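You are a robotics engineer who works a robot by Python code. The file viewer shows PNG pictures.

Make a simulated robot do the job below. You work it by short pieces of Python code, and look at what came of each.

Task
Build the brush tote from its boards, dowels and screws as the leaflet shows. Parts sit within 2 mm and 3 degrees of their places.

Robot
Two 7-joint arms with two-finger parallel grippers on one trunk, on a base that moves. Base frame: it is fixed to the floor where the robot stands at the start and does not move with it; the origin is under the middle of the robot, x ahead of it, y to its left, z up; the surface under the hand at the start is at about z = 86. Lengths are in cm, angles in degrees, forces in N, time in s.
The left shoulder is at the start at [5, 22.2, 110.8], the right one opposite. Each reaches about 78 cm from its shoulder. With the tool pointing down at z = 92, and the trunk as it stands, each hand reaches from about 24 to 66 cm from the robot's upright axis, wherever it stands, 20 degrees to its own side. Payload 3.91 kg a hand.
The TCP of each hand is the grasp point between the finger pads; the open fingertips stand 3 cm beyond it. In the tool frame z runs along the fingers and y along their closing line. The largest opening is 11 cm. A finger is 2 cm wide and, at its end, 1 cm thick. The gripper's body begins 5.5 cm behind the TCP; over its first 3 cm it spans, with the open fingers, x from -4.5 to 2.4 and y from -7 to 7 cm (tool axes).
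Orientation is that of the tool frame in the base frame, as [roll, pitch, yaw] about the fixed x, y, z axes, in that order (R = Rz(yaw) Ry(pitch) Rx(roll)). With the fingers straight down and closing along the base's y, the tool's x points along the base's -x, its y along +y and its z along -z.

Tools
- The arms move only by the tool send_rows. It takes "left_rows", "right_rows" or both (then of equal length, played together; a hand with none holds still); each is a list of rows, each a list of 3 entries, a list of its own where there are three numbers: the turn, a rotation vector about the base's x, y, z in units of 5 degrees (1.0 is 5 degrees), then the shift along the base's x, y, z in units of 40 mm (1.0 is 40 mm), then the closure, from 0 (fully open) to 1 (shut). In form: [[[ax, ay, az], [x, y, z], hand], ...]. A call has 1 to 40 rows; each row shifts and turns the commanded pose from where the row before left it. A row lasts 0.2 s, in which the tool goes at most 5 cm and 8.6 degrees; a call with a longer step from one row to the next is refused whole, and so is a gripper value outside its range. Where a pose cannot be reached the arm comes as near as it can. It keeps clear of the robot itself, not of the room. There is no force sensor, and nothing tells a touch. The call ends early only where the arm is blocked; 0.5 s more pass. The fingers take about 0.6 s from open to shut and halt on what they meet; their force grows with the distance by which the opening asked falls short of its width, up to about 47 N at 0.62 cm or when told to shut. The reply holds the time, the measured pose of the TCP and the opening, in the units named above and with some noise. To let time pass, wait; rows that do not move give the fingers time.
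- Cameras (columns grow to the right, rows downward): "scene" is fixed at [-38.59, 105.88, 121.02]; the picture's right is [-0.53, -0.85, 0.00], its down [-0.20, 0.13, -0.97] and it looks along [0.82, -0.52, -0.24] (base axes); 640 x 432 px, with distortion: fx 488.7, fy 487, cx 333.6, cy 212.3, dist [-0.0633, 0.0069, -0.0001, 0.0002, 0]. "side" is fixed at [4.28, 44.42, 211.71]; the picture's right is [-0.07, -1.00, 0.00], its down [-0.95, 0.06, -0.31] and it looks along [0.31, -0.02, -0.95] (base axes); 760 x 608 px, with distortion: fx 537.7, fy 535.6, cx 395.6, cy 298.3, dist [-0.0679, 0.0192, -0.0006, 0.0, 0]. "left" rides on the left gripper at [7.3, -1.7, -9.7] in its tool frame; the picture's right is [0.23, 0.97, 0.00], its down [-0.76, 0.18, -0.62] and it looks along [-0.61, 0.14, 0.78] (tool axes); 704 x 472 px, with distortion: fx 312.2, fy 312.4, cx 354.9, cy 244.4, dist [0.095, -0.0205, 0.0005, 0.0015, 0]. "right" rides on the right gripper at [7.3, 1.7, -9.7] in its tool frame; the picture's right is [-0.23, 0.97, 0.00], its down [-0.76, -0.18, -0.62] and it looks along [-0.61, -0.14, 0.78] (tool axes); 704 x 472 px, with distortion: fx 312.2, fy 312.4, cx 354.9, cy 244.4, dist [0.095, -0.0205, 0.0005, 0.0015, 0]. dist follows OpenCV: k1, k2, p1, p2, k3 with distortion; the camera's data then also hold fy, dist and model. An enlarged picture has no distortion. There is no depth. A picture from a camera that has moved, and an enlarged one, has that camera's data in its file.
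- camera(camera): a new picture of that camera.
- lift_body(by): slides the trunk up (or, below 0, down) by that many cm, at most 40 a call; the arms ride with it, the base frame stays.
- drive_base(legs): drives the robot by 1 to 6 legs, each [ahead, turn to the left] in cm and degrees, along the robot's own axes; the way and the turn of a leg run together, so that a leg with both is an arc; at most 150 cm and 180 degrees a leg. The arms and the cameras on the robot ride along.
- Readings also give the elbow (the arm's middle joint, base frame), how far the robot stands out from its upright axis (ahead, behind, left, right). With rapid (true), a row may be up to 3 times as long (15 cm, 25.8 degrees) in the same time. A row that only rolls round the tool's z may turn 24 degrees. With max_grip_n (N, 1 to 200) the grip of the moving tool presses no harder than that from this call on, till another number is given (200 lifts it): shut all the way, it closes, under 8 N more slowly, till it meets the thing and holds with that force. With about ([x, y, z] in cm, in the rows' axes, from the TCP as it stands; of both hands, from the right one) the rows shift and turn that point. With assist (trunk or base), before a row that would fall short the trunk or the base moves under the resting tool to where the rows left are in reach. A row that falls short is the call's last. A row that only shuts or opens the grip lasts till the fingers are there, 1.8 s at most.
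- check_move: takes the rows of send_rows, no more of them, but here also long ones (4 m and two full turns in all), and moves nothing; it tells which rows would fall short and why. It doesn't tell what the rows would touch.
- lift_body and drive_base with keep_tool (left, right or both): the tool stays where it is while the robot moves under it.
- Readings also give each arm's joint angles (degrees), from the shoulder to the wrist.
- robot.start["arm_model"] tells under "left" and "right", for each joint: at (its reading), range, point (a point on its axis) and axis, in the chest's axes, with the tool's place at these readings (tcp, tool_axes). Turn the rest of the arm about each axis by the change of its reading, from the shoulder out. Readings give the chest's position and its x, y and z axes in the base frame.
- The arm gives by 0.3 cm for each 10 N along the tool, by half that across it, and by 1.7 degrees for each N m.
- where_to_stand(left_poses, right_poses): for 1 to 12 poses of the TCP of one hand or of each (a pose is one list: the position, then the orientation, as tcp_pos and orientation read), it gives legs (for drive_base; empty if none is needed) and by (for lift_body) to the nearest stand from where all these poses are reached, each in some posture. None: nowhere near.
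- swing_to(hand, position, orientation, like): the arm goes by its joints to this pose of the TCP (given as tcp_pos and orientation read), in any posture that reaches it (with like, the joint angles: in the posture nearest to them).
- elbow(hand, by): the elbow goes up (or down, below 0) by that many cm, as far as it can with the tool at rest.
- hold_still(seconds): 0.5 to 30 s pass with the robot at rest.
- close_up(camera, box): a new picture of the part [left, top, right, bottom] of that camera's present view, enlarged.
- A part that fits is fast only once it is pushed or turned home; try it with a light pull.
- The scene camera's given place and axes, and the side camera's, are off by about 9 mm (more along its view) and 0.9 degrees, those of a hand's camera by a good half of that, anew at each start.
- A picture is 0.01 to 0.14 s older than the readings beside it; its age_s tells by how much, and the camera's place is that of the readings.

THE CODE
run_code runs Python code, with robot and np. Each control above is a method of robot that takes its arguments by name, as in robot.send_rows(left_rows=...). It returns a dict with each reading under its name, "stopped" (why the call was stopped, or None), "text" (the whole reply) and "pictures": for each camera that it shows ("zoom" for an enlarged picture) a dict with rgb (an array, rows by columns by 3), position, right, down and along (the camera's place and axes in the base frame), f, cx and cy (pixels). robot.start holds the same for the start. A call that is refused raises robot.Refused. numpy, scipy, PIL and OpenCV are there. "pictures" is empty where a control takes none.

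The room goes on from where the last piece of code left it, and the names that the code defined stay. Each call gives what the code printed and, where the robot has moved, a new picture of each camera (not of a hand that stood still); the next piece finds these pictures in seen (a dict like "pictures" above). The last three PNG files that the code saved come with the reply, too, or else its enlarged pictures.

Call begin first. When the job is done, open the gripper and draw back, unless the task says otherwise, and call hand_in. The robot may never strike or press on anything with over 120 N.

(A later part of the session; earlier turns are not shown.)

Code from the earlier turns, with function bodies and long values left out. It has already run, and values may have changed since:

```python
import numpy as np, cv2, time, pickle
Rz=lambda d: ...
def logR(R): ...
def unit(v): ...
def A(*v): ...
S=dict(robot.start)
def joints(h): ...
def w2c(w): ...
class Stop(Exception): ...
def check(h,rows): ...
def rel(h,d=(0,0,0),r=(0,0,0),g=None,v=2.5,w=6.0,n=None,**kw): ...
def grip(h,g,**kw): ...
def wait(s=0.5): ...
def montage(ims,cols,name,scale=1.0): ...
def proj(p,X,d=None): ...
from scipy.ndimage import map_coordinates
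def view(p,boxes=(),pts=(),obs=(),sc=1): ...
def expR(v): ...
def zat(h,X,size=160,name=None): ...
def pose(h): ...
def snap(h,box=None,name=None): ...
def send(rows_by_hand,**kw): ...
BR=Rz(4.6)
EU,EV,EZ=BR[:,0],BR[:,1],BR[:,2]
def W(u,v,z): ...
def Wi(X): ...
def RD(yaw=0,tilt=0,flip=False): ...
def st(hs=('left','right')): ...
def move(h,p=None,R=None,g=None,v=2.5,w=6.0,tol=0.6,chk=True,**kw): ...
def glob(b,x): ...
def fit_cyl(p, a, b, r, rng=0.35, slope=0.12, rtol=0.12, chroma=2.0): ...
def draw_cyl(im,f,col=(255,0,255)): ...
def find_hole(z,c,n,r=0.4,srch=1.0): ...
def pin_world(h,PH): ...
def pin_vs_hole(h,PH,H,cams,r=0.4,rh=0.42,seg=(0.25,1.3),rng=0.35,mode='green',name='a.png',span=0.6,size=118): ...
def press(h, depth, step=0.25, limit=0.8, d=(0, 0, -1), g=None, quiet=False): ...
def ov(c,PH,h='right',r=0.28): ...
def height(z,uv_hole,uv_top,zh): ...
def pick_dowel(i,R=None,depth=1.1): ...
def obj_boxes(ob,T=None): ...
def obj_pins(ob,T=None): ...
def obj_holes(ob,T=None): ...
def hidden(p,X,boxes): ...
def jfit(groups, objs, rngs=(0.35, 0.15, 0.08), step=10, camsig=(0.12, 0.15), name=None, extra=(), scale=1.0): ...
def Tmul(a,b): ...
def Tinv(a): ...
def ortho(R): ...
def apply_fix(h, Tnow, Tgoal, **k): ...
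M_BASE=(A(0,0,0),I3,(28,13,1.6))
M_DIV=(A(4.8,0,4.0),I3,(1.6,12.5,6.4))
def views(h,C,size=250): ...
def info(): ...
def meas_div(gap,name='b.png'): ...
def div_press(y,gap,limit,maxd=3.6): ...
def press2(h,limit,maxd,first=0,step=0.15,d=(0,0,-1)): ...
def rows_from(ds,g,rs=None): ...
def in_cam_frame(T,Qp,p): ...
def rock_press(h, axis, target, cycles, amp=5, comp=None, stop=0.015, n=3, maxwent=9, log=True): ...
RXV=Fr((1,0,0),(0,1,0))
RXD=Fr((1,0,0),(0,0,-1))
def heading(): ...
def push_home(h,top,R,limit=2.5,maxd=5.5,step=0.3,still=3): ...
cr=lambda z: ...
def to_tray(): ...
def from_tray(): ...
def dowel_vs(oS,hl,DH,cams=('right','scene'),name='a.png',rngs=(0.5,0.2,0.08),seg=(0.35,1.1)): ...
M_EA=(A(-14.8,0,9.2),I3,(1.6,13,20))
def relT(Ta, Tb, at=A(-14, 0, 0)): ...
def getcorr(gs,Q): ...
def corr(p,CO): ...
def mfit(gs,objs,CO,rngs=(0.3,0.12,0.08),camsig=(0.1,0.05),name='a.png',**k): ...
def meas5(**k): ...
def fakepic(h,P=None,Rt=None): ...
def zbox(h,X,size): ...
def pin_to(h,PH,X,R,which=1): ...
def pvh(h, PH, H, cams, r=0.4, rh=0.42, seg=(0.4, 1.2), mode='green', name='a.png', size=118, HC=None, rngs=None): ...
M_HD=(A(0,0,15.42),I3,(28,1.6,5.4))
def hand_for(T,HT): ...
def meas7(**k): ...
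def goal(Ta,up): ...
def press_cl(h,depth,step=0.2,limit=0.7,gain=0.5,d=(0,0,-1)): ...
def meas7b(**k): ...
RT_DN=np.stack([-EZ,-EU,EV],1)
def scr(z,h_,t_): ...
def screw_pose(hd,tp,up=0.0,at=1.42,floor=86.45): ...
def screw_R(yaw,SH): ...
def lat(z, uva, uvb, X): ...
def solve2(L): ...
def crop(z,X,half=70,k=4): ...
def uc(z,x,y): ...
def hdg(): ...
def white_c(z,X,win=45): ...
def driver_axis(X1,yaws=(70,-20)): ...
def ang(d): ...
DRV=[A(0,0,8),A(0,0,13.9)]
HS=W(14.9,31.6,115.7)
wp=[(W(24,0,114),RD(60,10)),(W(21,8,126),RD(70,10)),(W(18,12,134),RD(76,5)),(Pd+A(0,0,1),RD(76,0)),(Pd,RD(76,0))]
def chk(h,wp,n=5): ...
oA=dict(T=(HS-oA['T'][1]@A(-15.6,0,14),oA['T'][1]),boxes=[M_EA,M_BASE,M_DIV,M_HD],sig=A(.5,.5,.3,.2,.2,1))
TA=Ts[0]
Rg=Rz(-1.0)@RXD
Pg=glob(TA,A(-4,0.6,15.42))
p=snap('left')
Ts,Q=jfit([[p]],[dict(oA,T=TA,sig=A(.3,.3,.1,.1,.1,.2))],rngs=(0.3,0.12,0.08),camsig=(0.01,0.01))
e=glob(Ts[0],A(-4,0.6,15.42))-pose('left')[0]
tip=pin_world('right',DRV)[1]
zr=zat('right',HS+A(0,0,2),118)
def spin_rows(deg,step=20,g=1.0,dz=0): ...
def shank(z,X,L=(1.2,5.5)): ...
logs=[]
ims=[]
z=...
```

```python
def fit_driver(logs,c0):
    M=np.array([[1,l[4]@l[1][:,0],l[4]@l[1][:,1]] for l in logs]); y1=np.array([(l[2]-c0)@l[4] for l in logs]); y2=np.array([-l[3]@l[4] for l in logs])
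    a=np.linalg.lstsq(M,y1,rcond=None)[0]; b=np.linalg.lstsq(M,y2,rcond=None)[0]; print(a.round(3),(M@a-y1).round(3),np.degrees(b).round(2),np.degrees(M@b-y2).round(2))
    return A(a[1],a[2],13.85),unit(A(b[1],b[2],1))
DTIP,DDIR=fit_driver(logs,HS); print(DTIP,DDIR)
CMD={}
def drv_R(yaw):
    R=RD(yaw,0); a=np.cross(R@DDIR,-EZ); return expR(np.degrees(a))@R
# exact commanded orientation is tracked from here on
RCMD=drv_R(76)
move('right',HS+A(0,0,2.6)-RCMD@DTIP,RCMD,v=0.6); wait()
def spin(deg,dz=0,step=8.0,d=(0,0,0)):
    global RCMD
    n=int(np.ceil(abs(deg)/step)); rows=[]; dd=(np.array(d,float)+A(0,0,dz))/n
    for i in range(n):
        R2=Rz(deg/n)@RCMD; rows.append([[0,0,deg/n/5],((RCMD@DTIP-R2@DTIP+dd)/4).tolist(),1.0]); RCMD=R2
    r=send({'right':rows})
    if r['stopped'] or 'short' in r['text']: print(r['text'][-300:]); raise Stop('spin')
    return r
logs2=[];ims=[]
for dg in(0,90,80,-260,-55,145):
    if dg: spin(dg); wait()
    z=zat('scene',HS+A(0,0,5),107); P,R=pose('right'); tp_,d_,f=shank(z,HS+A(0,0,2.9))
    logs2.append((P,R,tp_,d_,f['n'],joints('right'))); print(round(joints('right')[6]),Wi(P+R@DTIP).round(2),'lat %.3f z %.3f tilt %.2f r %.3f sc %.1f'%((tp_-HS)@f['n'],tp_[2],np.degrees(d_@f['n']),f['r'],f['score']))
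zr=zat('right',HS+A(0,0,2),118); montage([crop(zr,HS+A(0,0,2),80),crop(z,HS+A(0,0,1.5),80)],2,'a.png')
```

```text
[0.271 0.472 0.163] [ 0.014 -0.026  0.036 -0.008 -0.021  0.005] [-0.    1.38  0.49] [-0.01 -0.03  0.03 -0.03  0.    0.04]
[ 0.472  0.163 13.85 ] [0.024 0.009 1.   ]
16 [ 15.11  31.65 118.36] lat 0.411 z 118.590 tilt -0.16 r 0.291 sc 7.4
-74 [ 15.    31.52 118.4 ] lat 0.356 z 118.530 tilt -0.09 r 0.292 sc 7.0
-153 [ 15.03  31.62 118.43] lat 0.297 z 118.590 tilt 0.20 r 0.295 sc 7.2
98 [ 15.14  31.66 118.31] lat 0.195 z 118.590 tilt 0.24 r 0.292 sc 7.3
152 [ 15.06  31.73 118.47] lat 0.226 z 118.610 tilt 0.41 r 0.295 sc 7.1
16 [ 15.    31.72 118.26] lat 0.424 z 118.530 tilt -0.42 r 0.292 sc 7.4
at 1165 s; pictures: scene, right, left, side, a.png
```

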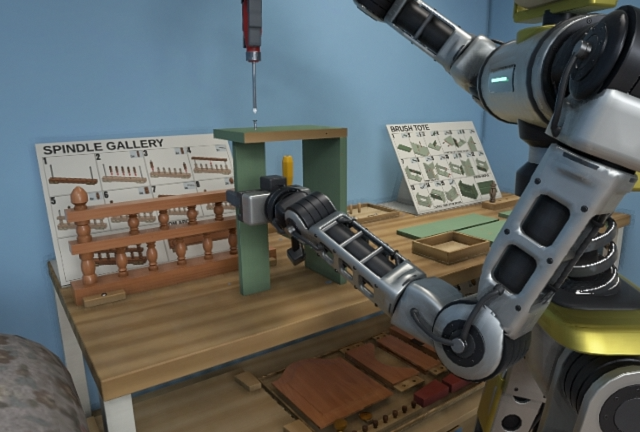

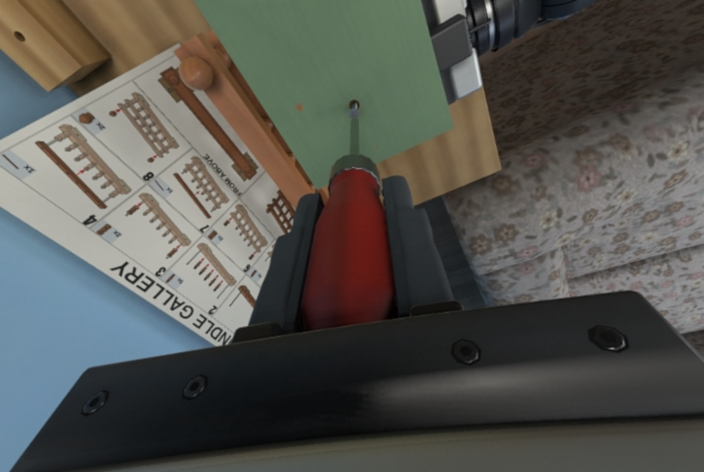

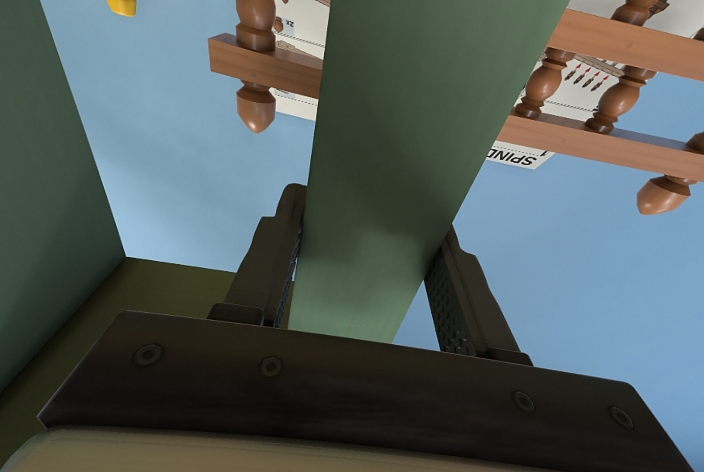

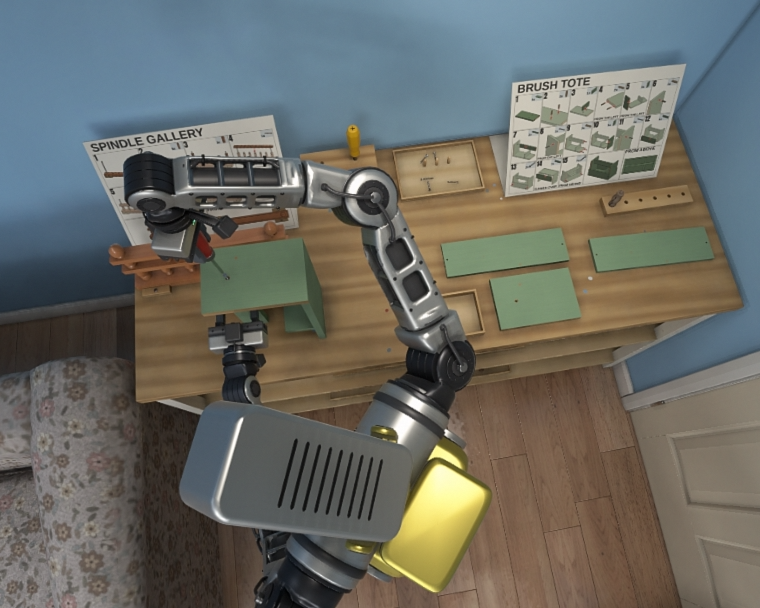

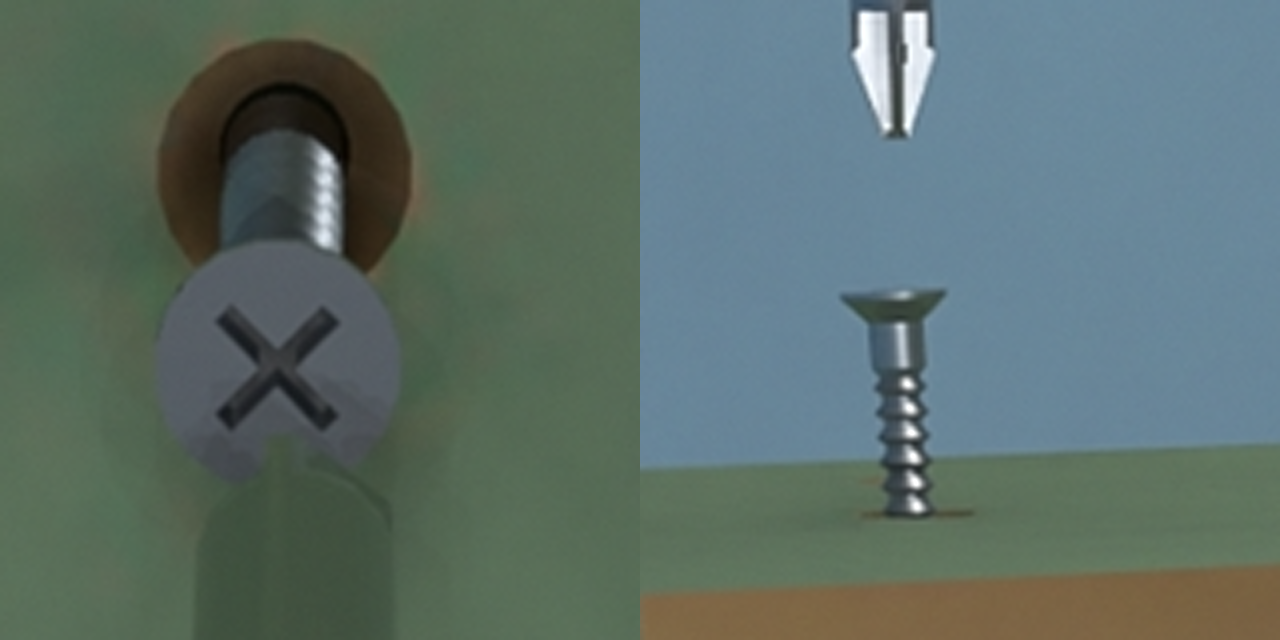

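```python
M=np.array([[1,l[4]@l[1][:,0],l[4]@l[1][:,1]] for l in logs2]); a=np.linalg.lstsq(M,np.array([(l[2]-HS)@l[4] for l in logs2]),rcond=None)[0]; print(a)
fz=fit_cyl(zr,*[pin_world('right',[DTIP-DDIR*k,DTIP])[0] for k in(1.0,5.0)],0.29,rng=0.3,slope=0.04); dd=unit(fz['b']-fz['a']); tr=proj(zr,fz['a']-dd*1.0)[0]; print(fz['r'],fz['off'],fz['score'],tr,uc(zr,290,470))
HH=HS+A(0,0,1.7)
s_head=solve2([lat(zr,uc(zr,278,368),tr,HH),lat(z,uc(z,253,293),uc(z,257,135),HH)])
s_hole=solve2([lat(zr,uc(zr,284,165),tr,HH),lat(z,uc(z,277,514),uc(z,257,135),HH)])
DTIP=DTIP+A(a[1],a[2],0)
s=(2*s_head+s_hole)/3
spin(135,d=(s[0],s[1],-0.7)); wait()
z0=zat('scene',HS+A(0,0,2),107); zr0=zat('right',HS+A(0,0,2),118)
montage([crop(zr0,HS+A(0,0,2),80),crop(z0,HS+A(0,0,1.5),80)],2,'a.png')
```

```text
[ 0.321 -0.053 -0.095]
0.2872221368721119 -0.09249326922586237 3.151759282372757 [338.514 264.01 ] (337.125, 271.125)
   [(np.float64(-0.055), np.float64(-0.645)), (np.float64(0.077), np.float64(-1.143))] -> [ 0.085  0.043 -0.894]
   [(np.float64(-0.046), np.float64(-2.584)), (np.float64(-0.03), np.float64(-2.755))] -> [ 0.026 -0.048 -2.669]
at 1170 s; pictures: scene, right, side, a.png
```

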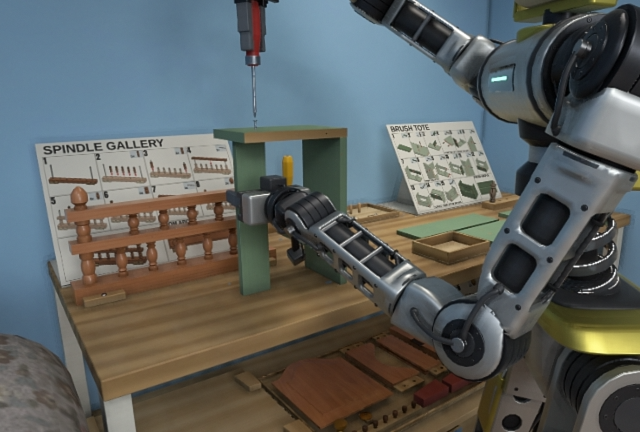

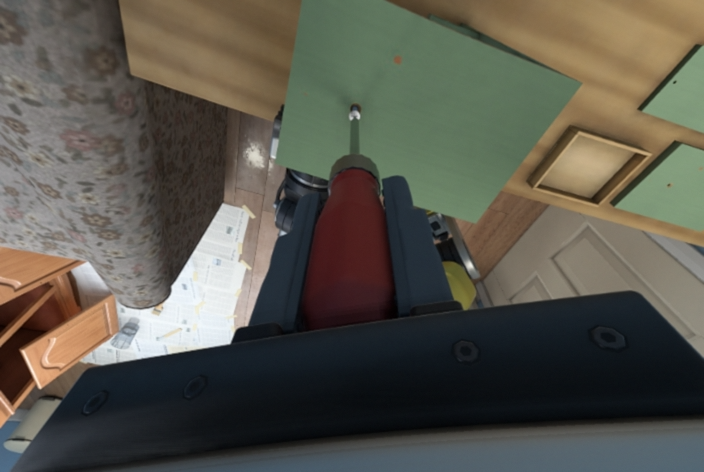

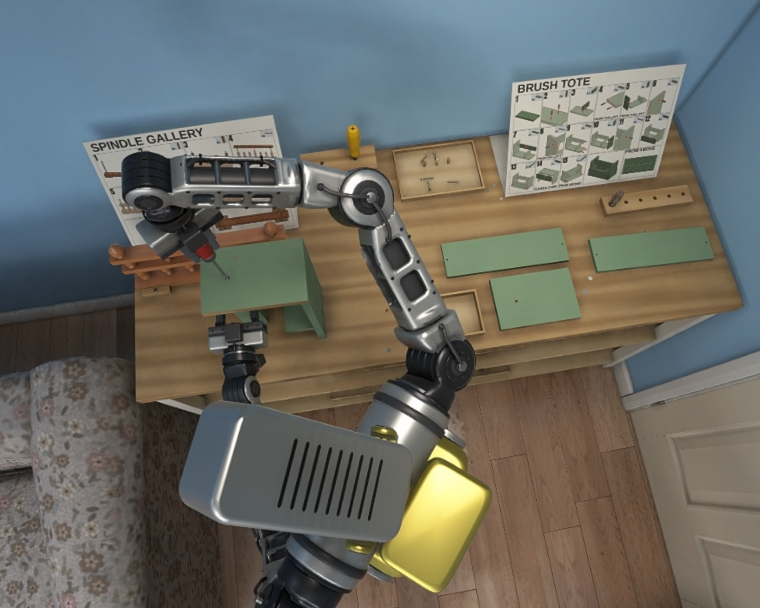

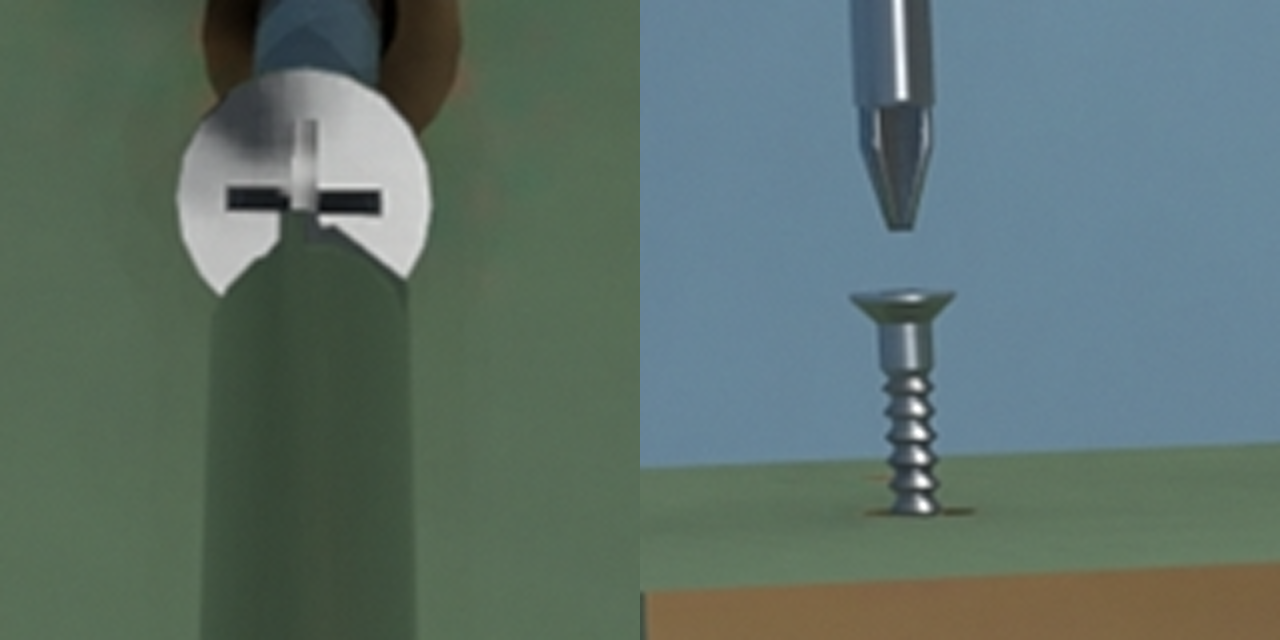

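```python
def zmean(h='right',n=3):
    v=[]
    for _ in range(n): snap(h,box=[0,0,120,80]); v.append(pose(h)[0])
    return np.mean(v,0)
ZC=zmean()[2]     # commanded height, as read with no load
log=[]
for i in range(12):
    rel('right',(0,0,-0.15),n=1); ZC-=0.15; lag=pose('right')[0][2]-ZC; log.append(round(lag,2))
    if lag>0.45: break
print(log); wait()
z0=zat('scene',HS+A(0,0,2),107); zr0=zat('right',HS+A(0,0,2),118)
montage([crop(zr0,HS+A(0,0,1.5),80),crop(z0,HS+A(0,0,1.5),80)],2,'a.png')
```

```text
[np.float64(0.15), np.float64(0.05), np.float64(-0.09), np.float64(0.03), np.float64(0.02), np.float64(0.16), np.float64(0.44), np.float64(0.59)]
at 1174 s; pictures: scene, right, left, side, a.png
```

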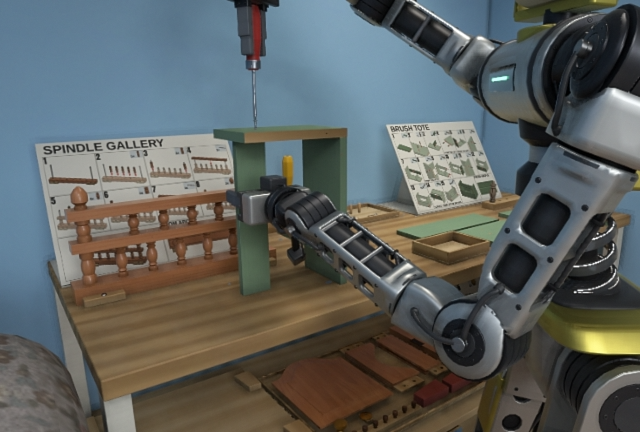

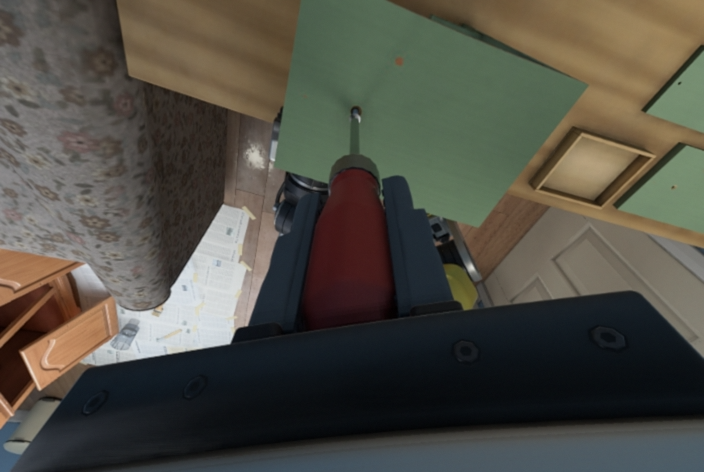

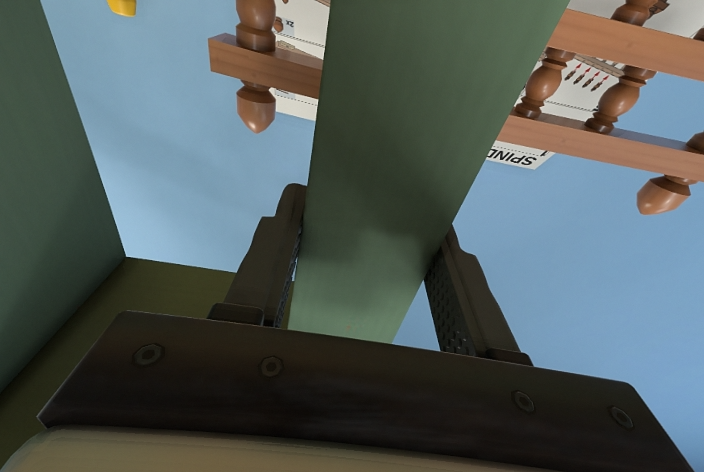

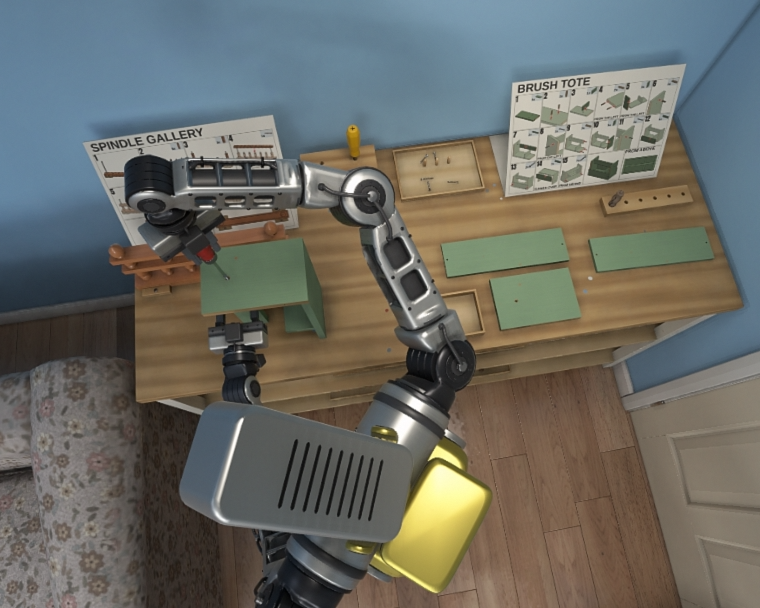

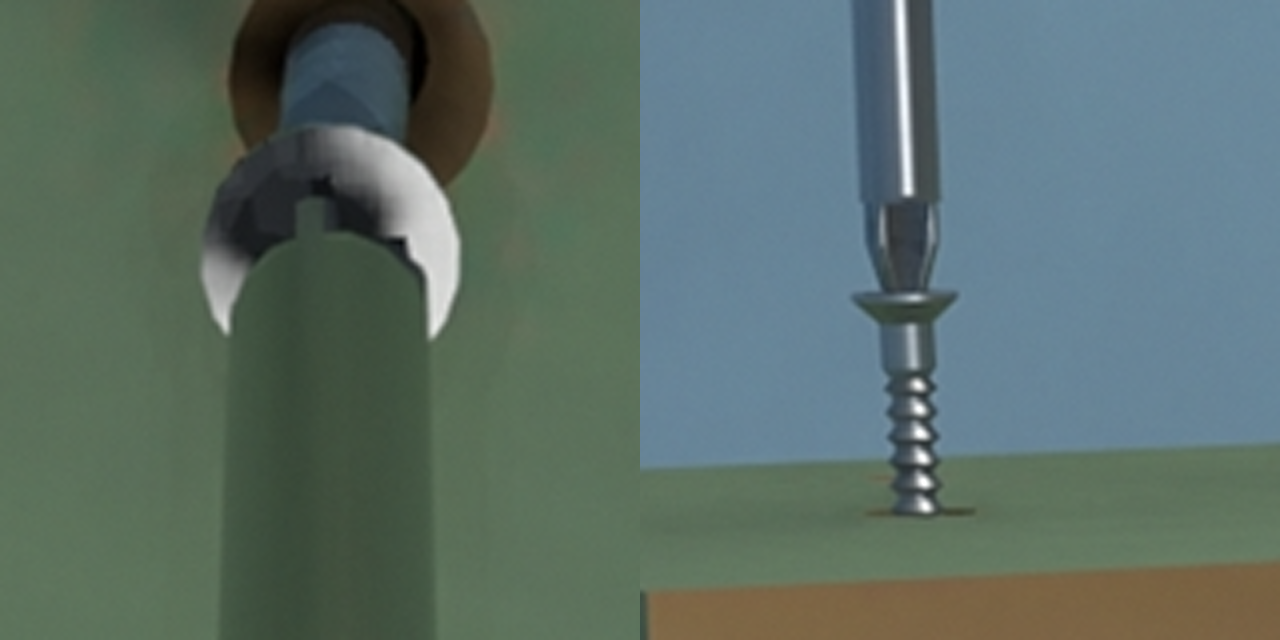

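```python
def shot(): 
    z=zat('scene',HS+A(0,0,2),107); return crop(z,HS+A(0,0,1.5),60,4)[:,120:360]
def turn(deg,dz=0):
    global ZC
    spin(deg,dz=dz); ZC+=dz; wait(); P,R=pose('right'); e=logR(R@RCMD.T)
    print('q7 %.0f lag %.2f twist %.1f tilt %s tip %s'%(joints('right')[6],P[2]-ZC,e[2],e[:2].round(1),Wi(P+R@DTIP).round(2)))
ims=[shot()]
turn(-90,-0.1); ims.append(shot())
turn(-180,-0.09); ims.append(shot())
turn(45); ims.append(shot())
turn(135); ims.append(shot())
montage(ims,5,'a.png')
```

```text
q7 -31 lag 0.65 twist -0.1 tilt [ 0.3 -0.1] tip [ 14.98  31.66 116.96]
q7 143 lag 0.59 twist -0.1 tilt [ 0.2 -0.6] tip [ 15.2   31.71 116.82]
q7 102 lag 0.59 twist -0.5 tilt [ 0.5 -0.3] tip [ 15.16  31.74 116.82]
q7 -26 lag 0.62 twist -0.5 tilt [ 0.2 -0.1] tip [ 15.    31.75 116.85]
at 1189 s; pictures: scene, right, side, a.png
```

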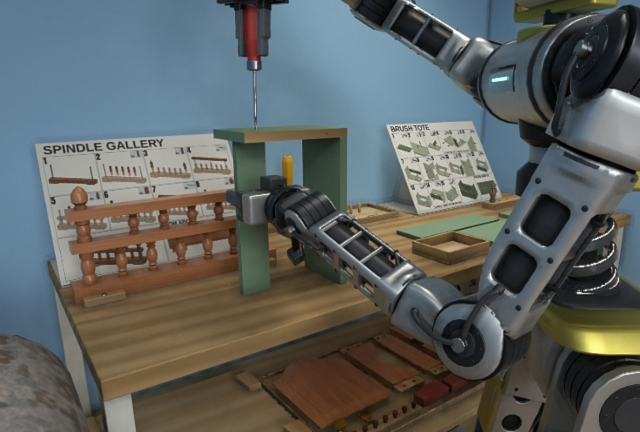

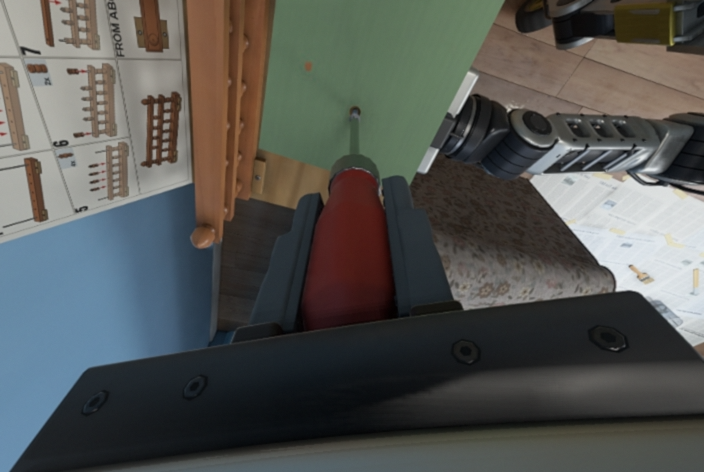

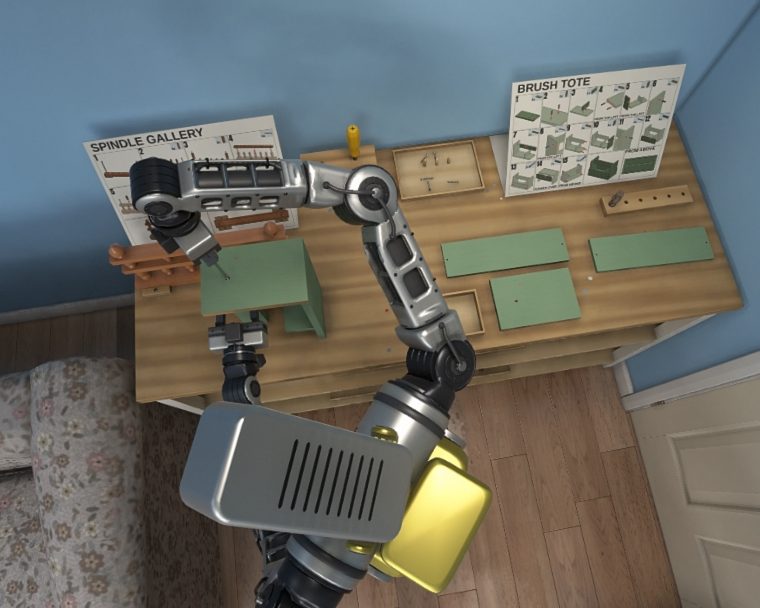

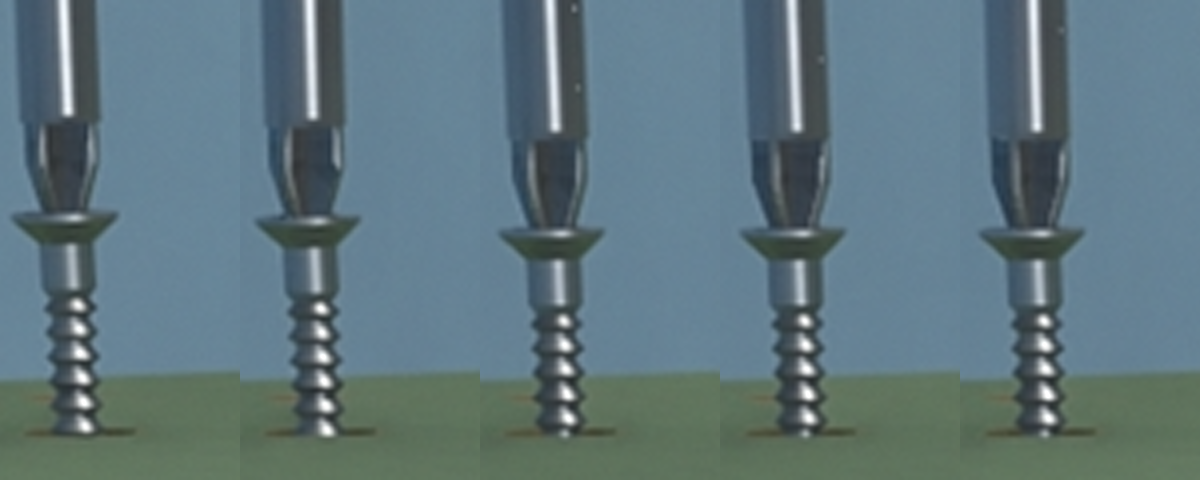

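```python
def stroke(deg=290,target=0.72,pitch=0.178):
    global ZC
    back=joints('right')[6]+148
    spin(back); lag=zmean(n=2)[2]-ZC; dz=np.clip(lag-target,-0.2,0.2)-pitch*deg/360
    turn(-deg,dz)
ims=[]
for i in range(8):
    stroke(); ims.append(shot())
    if abs(logR(pose('right')[1]@RCMD.T)[2])>2.5: break
montage(ims,4,'a.png')
```

```text
q7 132 lag 0.75 twist 0.1 tilt [ 0.4 -0.5] tip [ 15.21  31.87 116.74]
q7 142 lag 0.80 twist -0.5 tilt [ 0.3 -0.5] tip [ 15.24  31.51 116.58]
q7 142 lag 0.72 twist -0.5 tilt [ 0.2 -0.7] tip [ 15.19  31.5  116.48]
q7 142 lag 0.84 twist -0.4 tilt [ 0.2 -0.7] tip [ 15.22  31.7  116.36]
q7 142 lag 0.82 twist -0.3 tilt [ 0.2 -0.7] tip [ 15.22  31.49 116.24]
q7 142 lag 0.70 twist 0.0 tilt [ 0.3 -0.5] tip [ 15.14  31.54 115.88]
q7 142 lag 0.78 twist -0.2 tilt [ 0.3 -0.7] tip [ 15.13  31.62 115.86]
q7 142 lag 0.77 twist -0.1 tilt [ 0.2 -0.6] tip [ 15.22  31.64 115.74]
at 1312 s; pictures: scene, right, side, a.png
```

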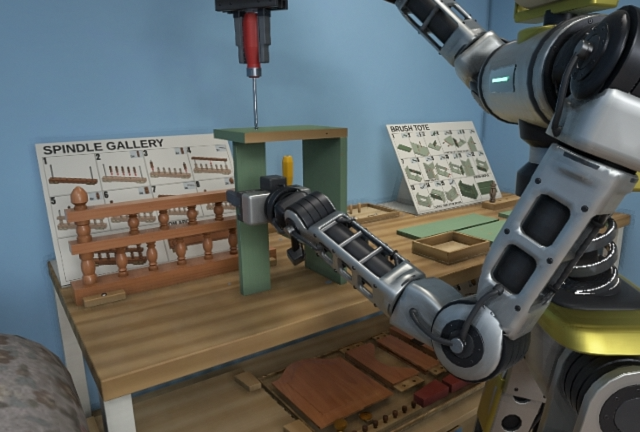

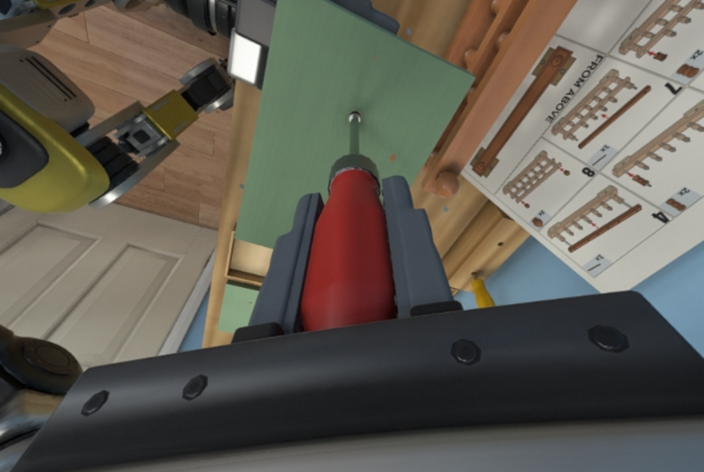

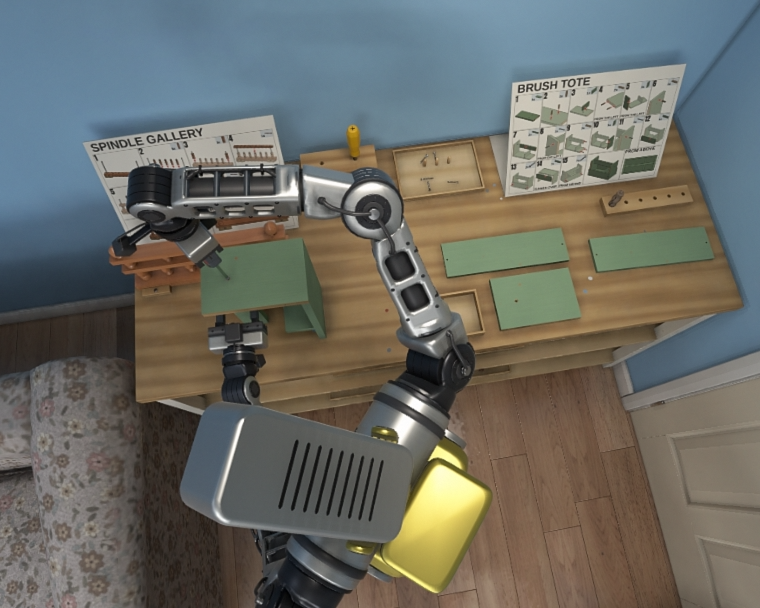

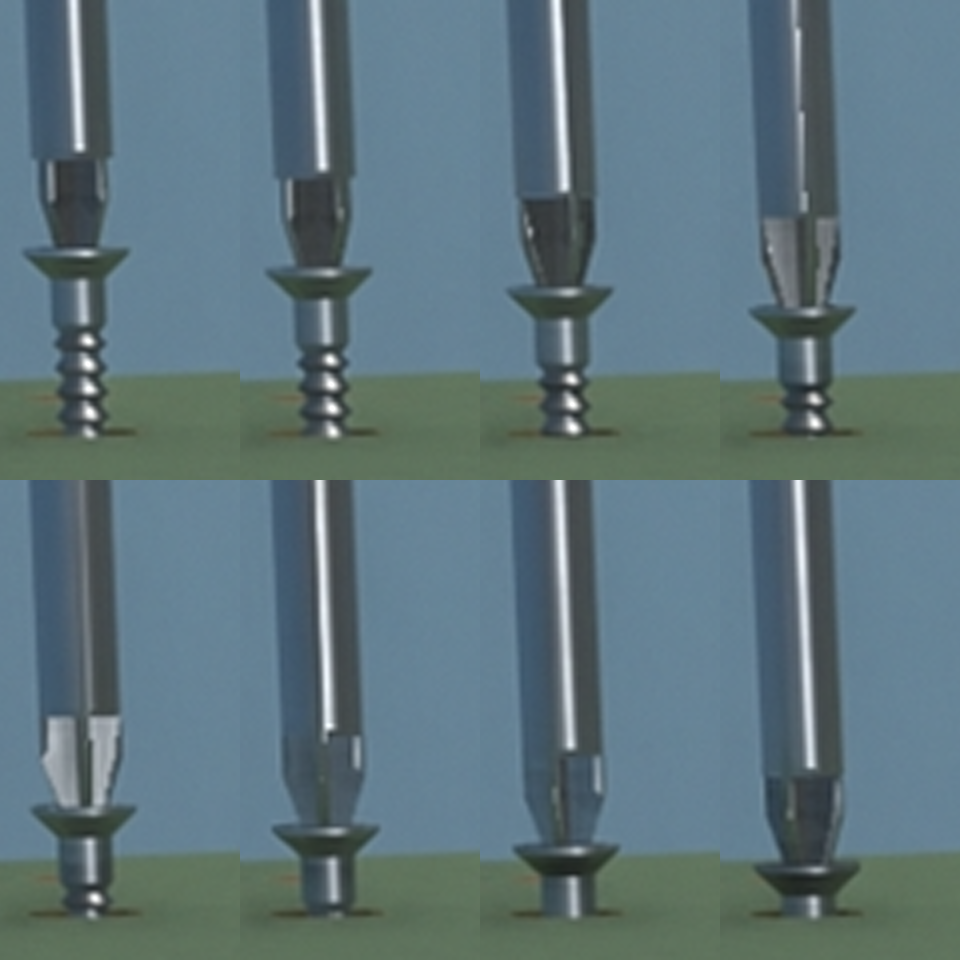

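```python
ims=[]
for i in range(2): stroke(); ims.append(shot())
def twist(n=3):
    v=[]
    for _ in range(n): v.append(logR(pose('right')[1]@RCMD.T)[2]); snap('right',box=[0,0,120,80])
    return np.mean(v)
spin(joints('right')[6]+148); wait(); t0=twist(); print('free twist',t0)
for i in range(6):
    spin(-30,dz=-0.012); ZC-=0.012; wait(); tw=twist(); ims.append(shot()); print(i,'twist %.2f lag %.2f w %.2f'%(tw-t0,pose('right')[0][2]-ZC,S['right_grip_width']))
    if tw-t0>1.2: break
montage(ims,4,'a.png')
```

```text
q7 142 lag 0.69 twist -0.1 tilt [ 0.2 -0.6] tip [ 15.1   31.63 115.54]
q7 141 lag 0.73 twist 0.1 tilt [ 0.  -0.6] tip [ 15.18  31.56 115.42]
free twist -0.7364812310409107
0 twist 1.04 lag 0.73 w 2.65
1 twist 1.11 lag 0.75 w 2.65
2 twist 0.86 lag 0.74 w 2.65
3 twist 0.97 lag 0.74 w 2.65
4 twist 0.79 lag 0.70 w 2.65
5 twist 0.86 lag 0.71 w 2.65
at 1363 s; pictures: scene, right, left, side, a.png
```

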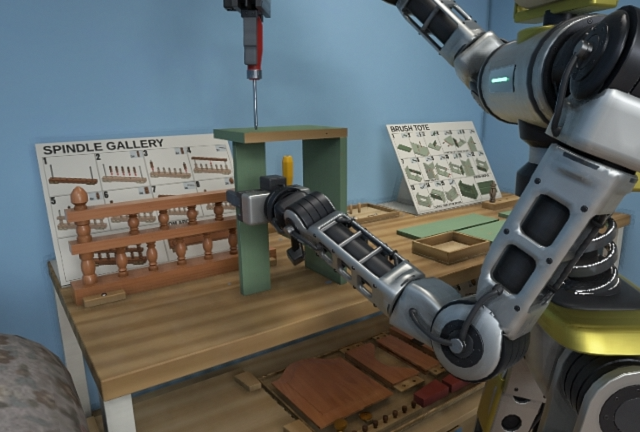

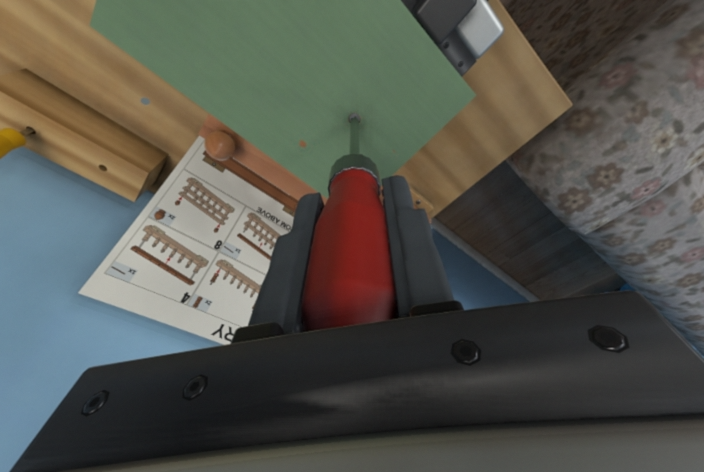

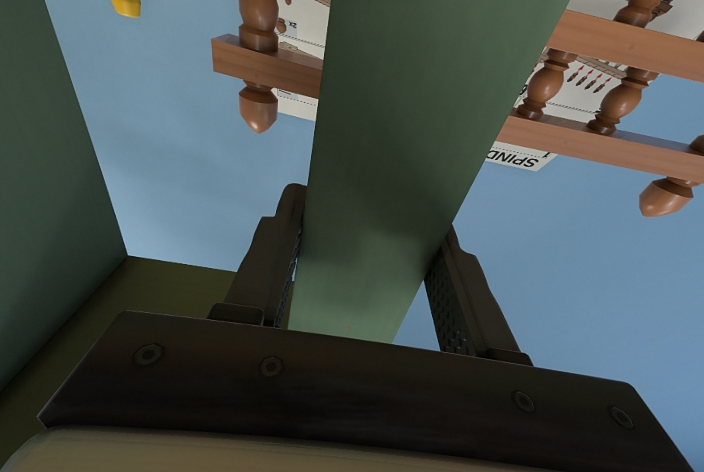

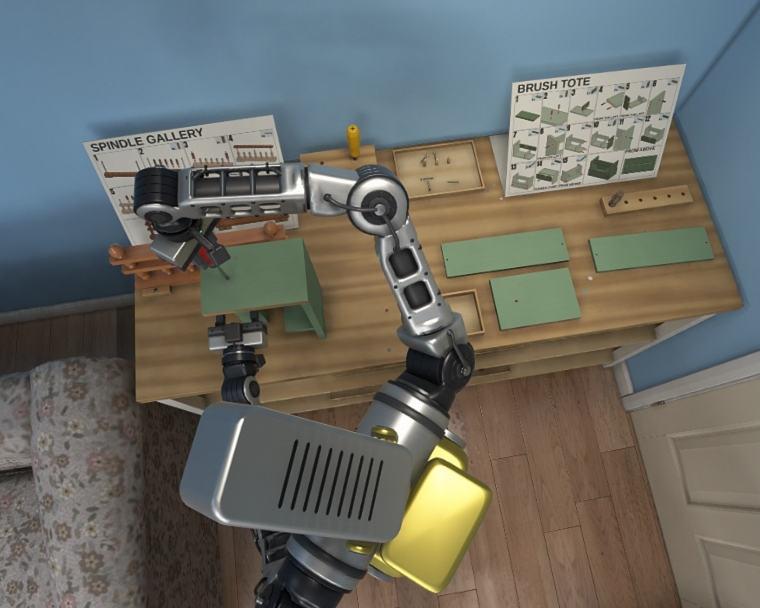

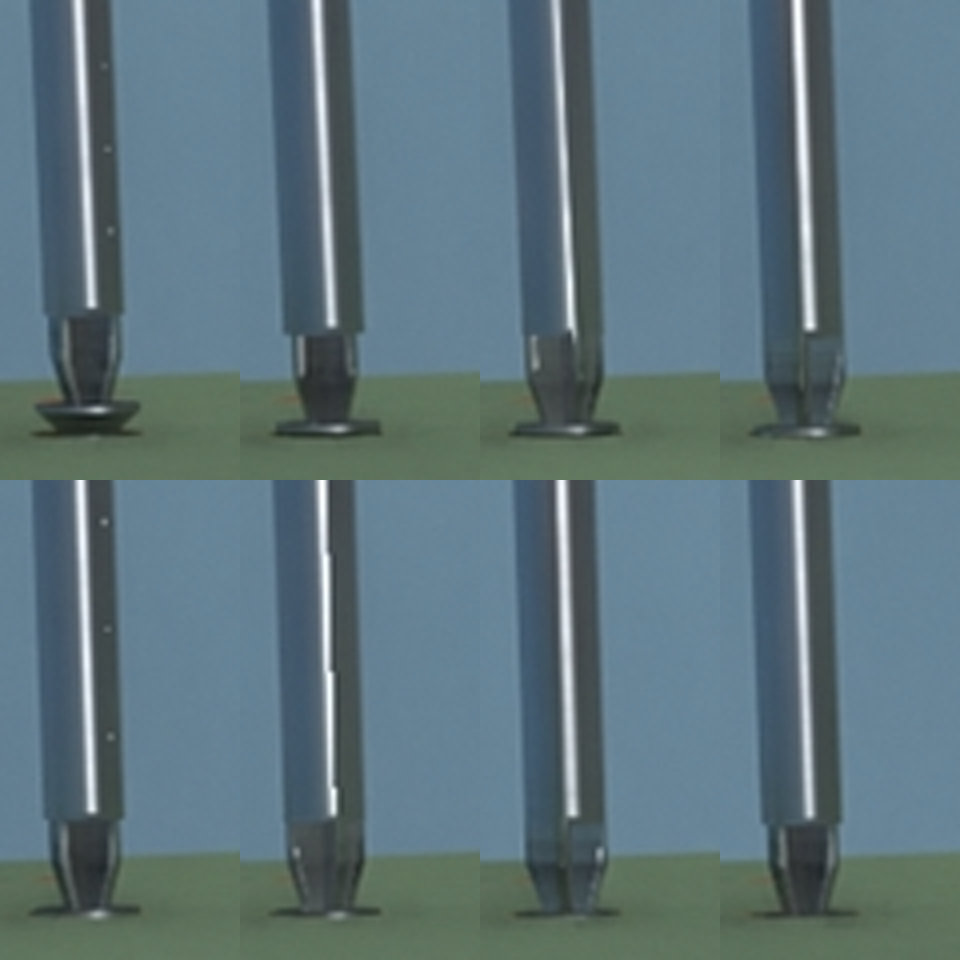

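```python
ims=[]
for i in range(8):
    spin(-12,dz=-0.004); ZC-=0.004; wait(); tw=twist(4); ims.append(shot()[240:]); print(i,'twist %.2f lag %.2f w %.2f'%(tw-t0,pose('right')[0][2]-ZC,S['right_grip_width']),joints('left')[6],logR(pose('left')[1]@Rg.T).round(2))
    if tw-t0>1.45 or S['right_grip_width']>2.75: break
montage(ims,4,'a.png')
```

```text
0 twist 1.01 lag 0.75 w 2.65 -21.0 [-0.1  -0.21 -0.21]
1 twist 0.86 lag 0.65 w 2.65 -21.0 [-0.08 -0.22 -0.41]
2 twist 0.66 lag 0.73 w 2.65 -21.1 [-0.07 -0.23 -0.61]
3 twist 0.81 lag 0.65 w 2.64 -21.1 [-0.09 -0.32 -0.51]
4 twist 0.16 lag 0.47 w 2.65 -21.1 [-0.1  -0.42 -0.31]
5 twist -0.29 lag 0.51 w 2.69 -21.1 [-0.1  -0.32 -0.41]
6 twist 0.07 lag 0.40 w 2.69 -21.1 [-0.09 -0.32 -0.21]
7 twist 0.08 lag 0.54 w 2.69 -21.1 [-0.09 -0.32 -0.21]
at 1375 s; pictures: scene, right, left, side, a.png
```

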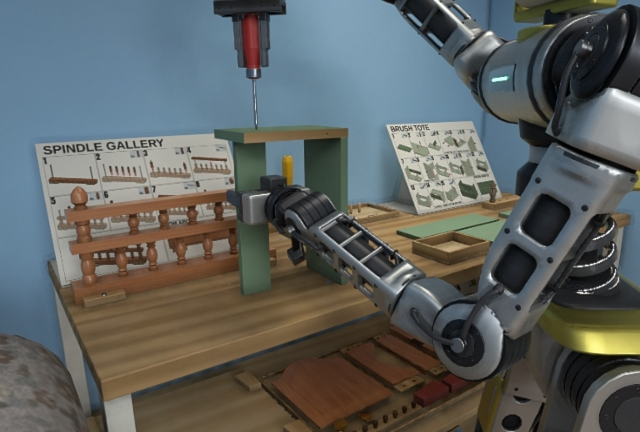

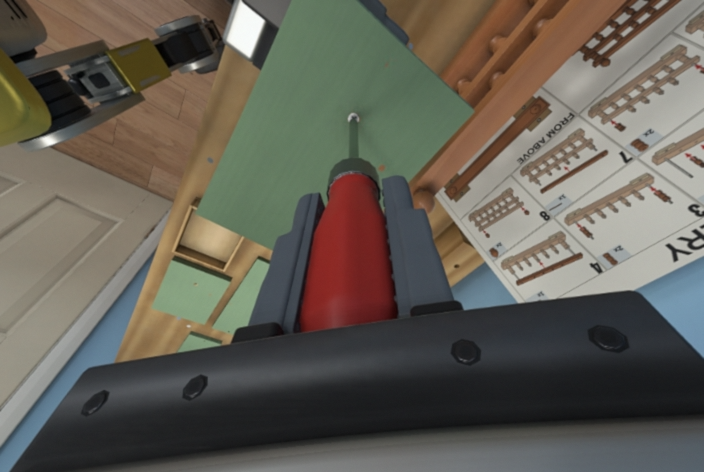

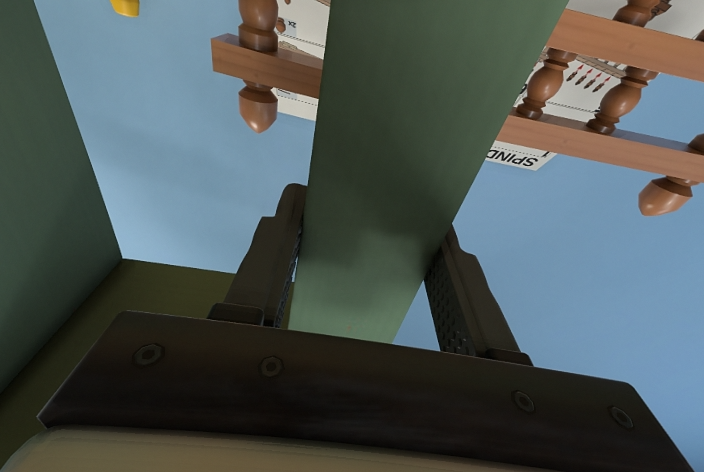

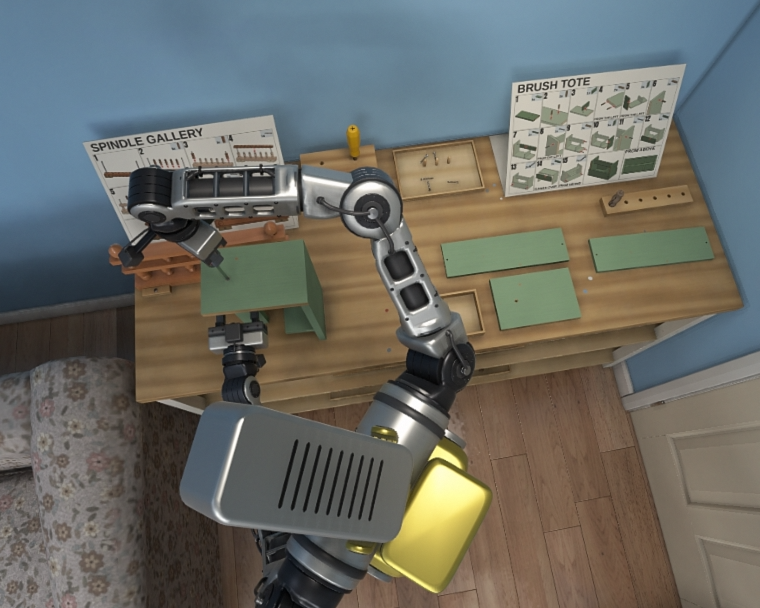

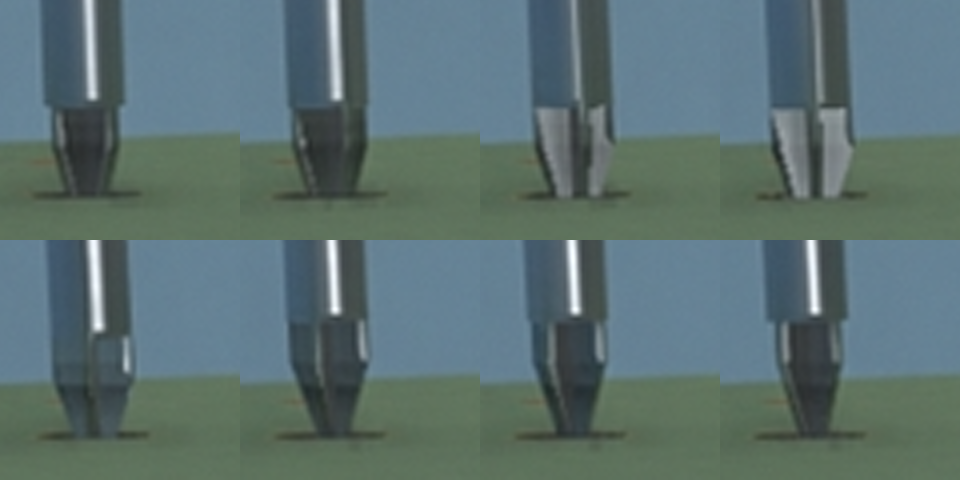

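```python
rel('right',(0,0,0.9),v=0.4); spin(joints('right')[6]-15,dz=2.5); wait()
zr=zat('right',HS,118); z=zat('scene',HS+A(0,0,2),107)
montage([crop(zr,HS,70),crop(z,HS,35,8)],2,'a.png'); st('right')
tp_,d_,f=shank(z,pose('right')[0]+pose('right')[1]@DTIP+A(0,0,0.4),L=(1.2,3.5)); print(tp_[2]-pose('right')[0][2])
```

```text
right uvz [ 15.2   31.76 132.11] z [ 0.016  0.025 -1.   ] x [-0.33  -0.944 -0.029] w 2.69 q [ 132.   26. -105.   67.  122. -107.   20.] elb [ 14.   4. 141.]
-13.126435231388498
at 1380 s; pictures: scene, right, side, a.png
```

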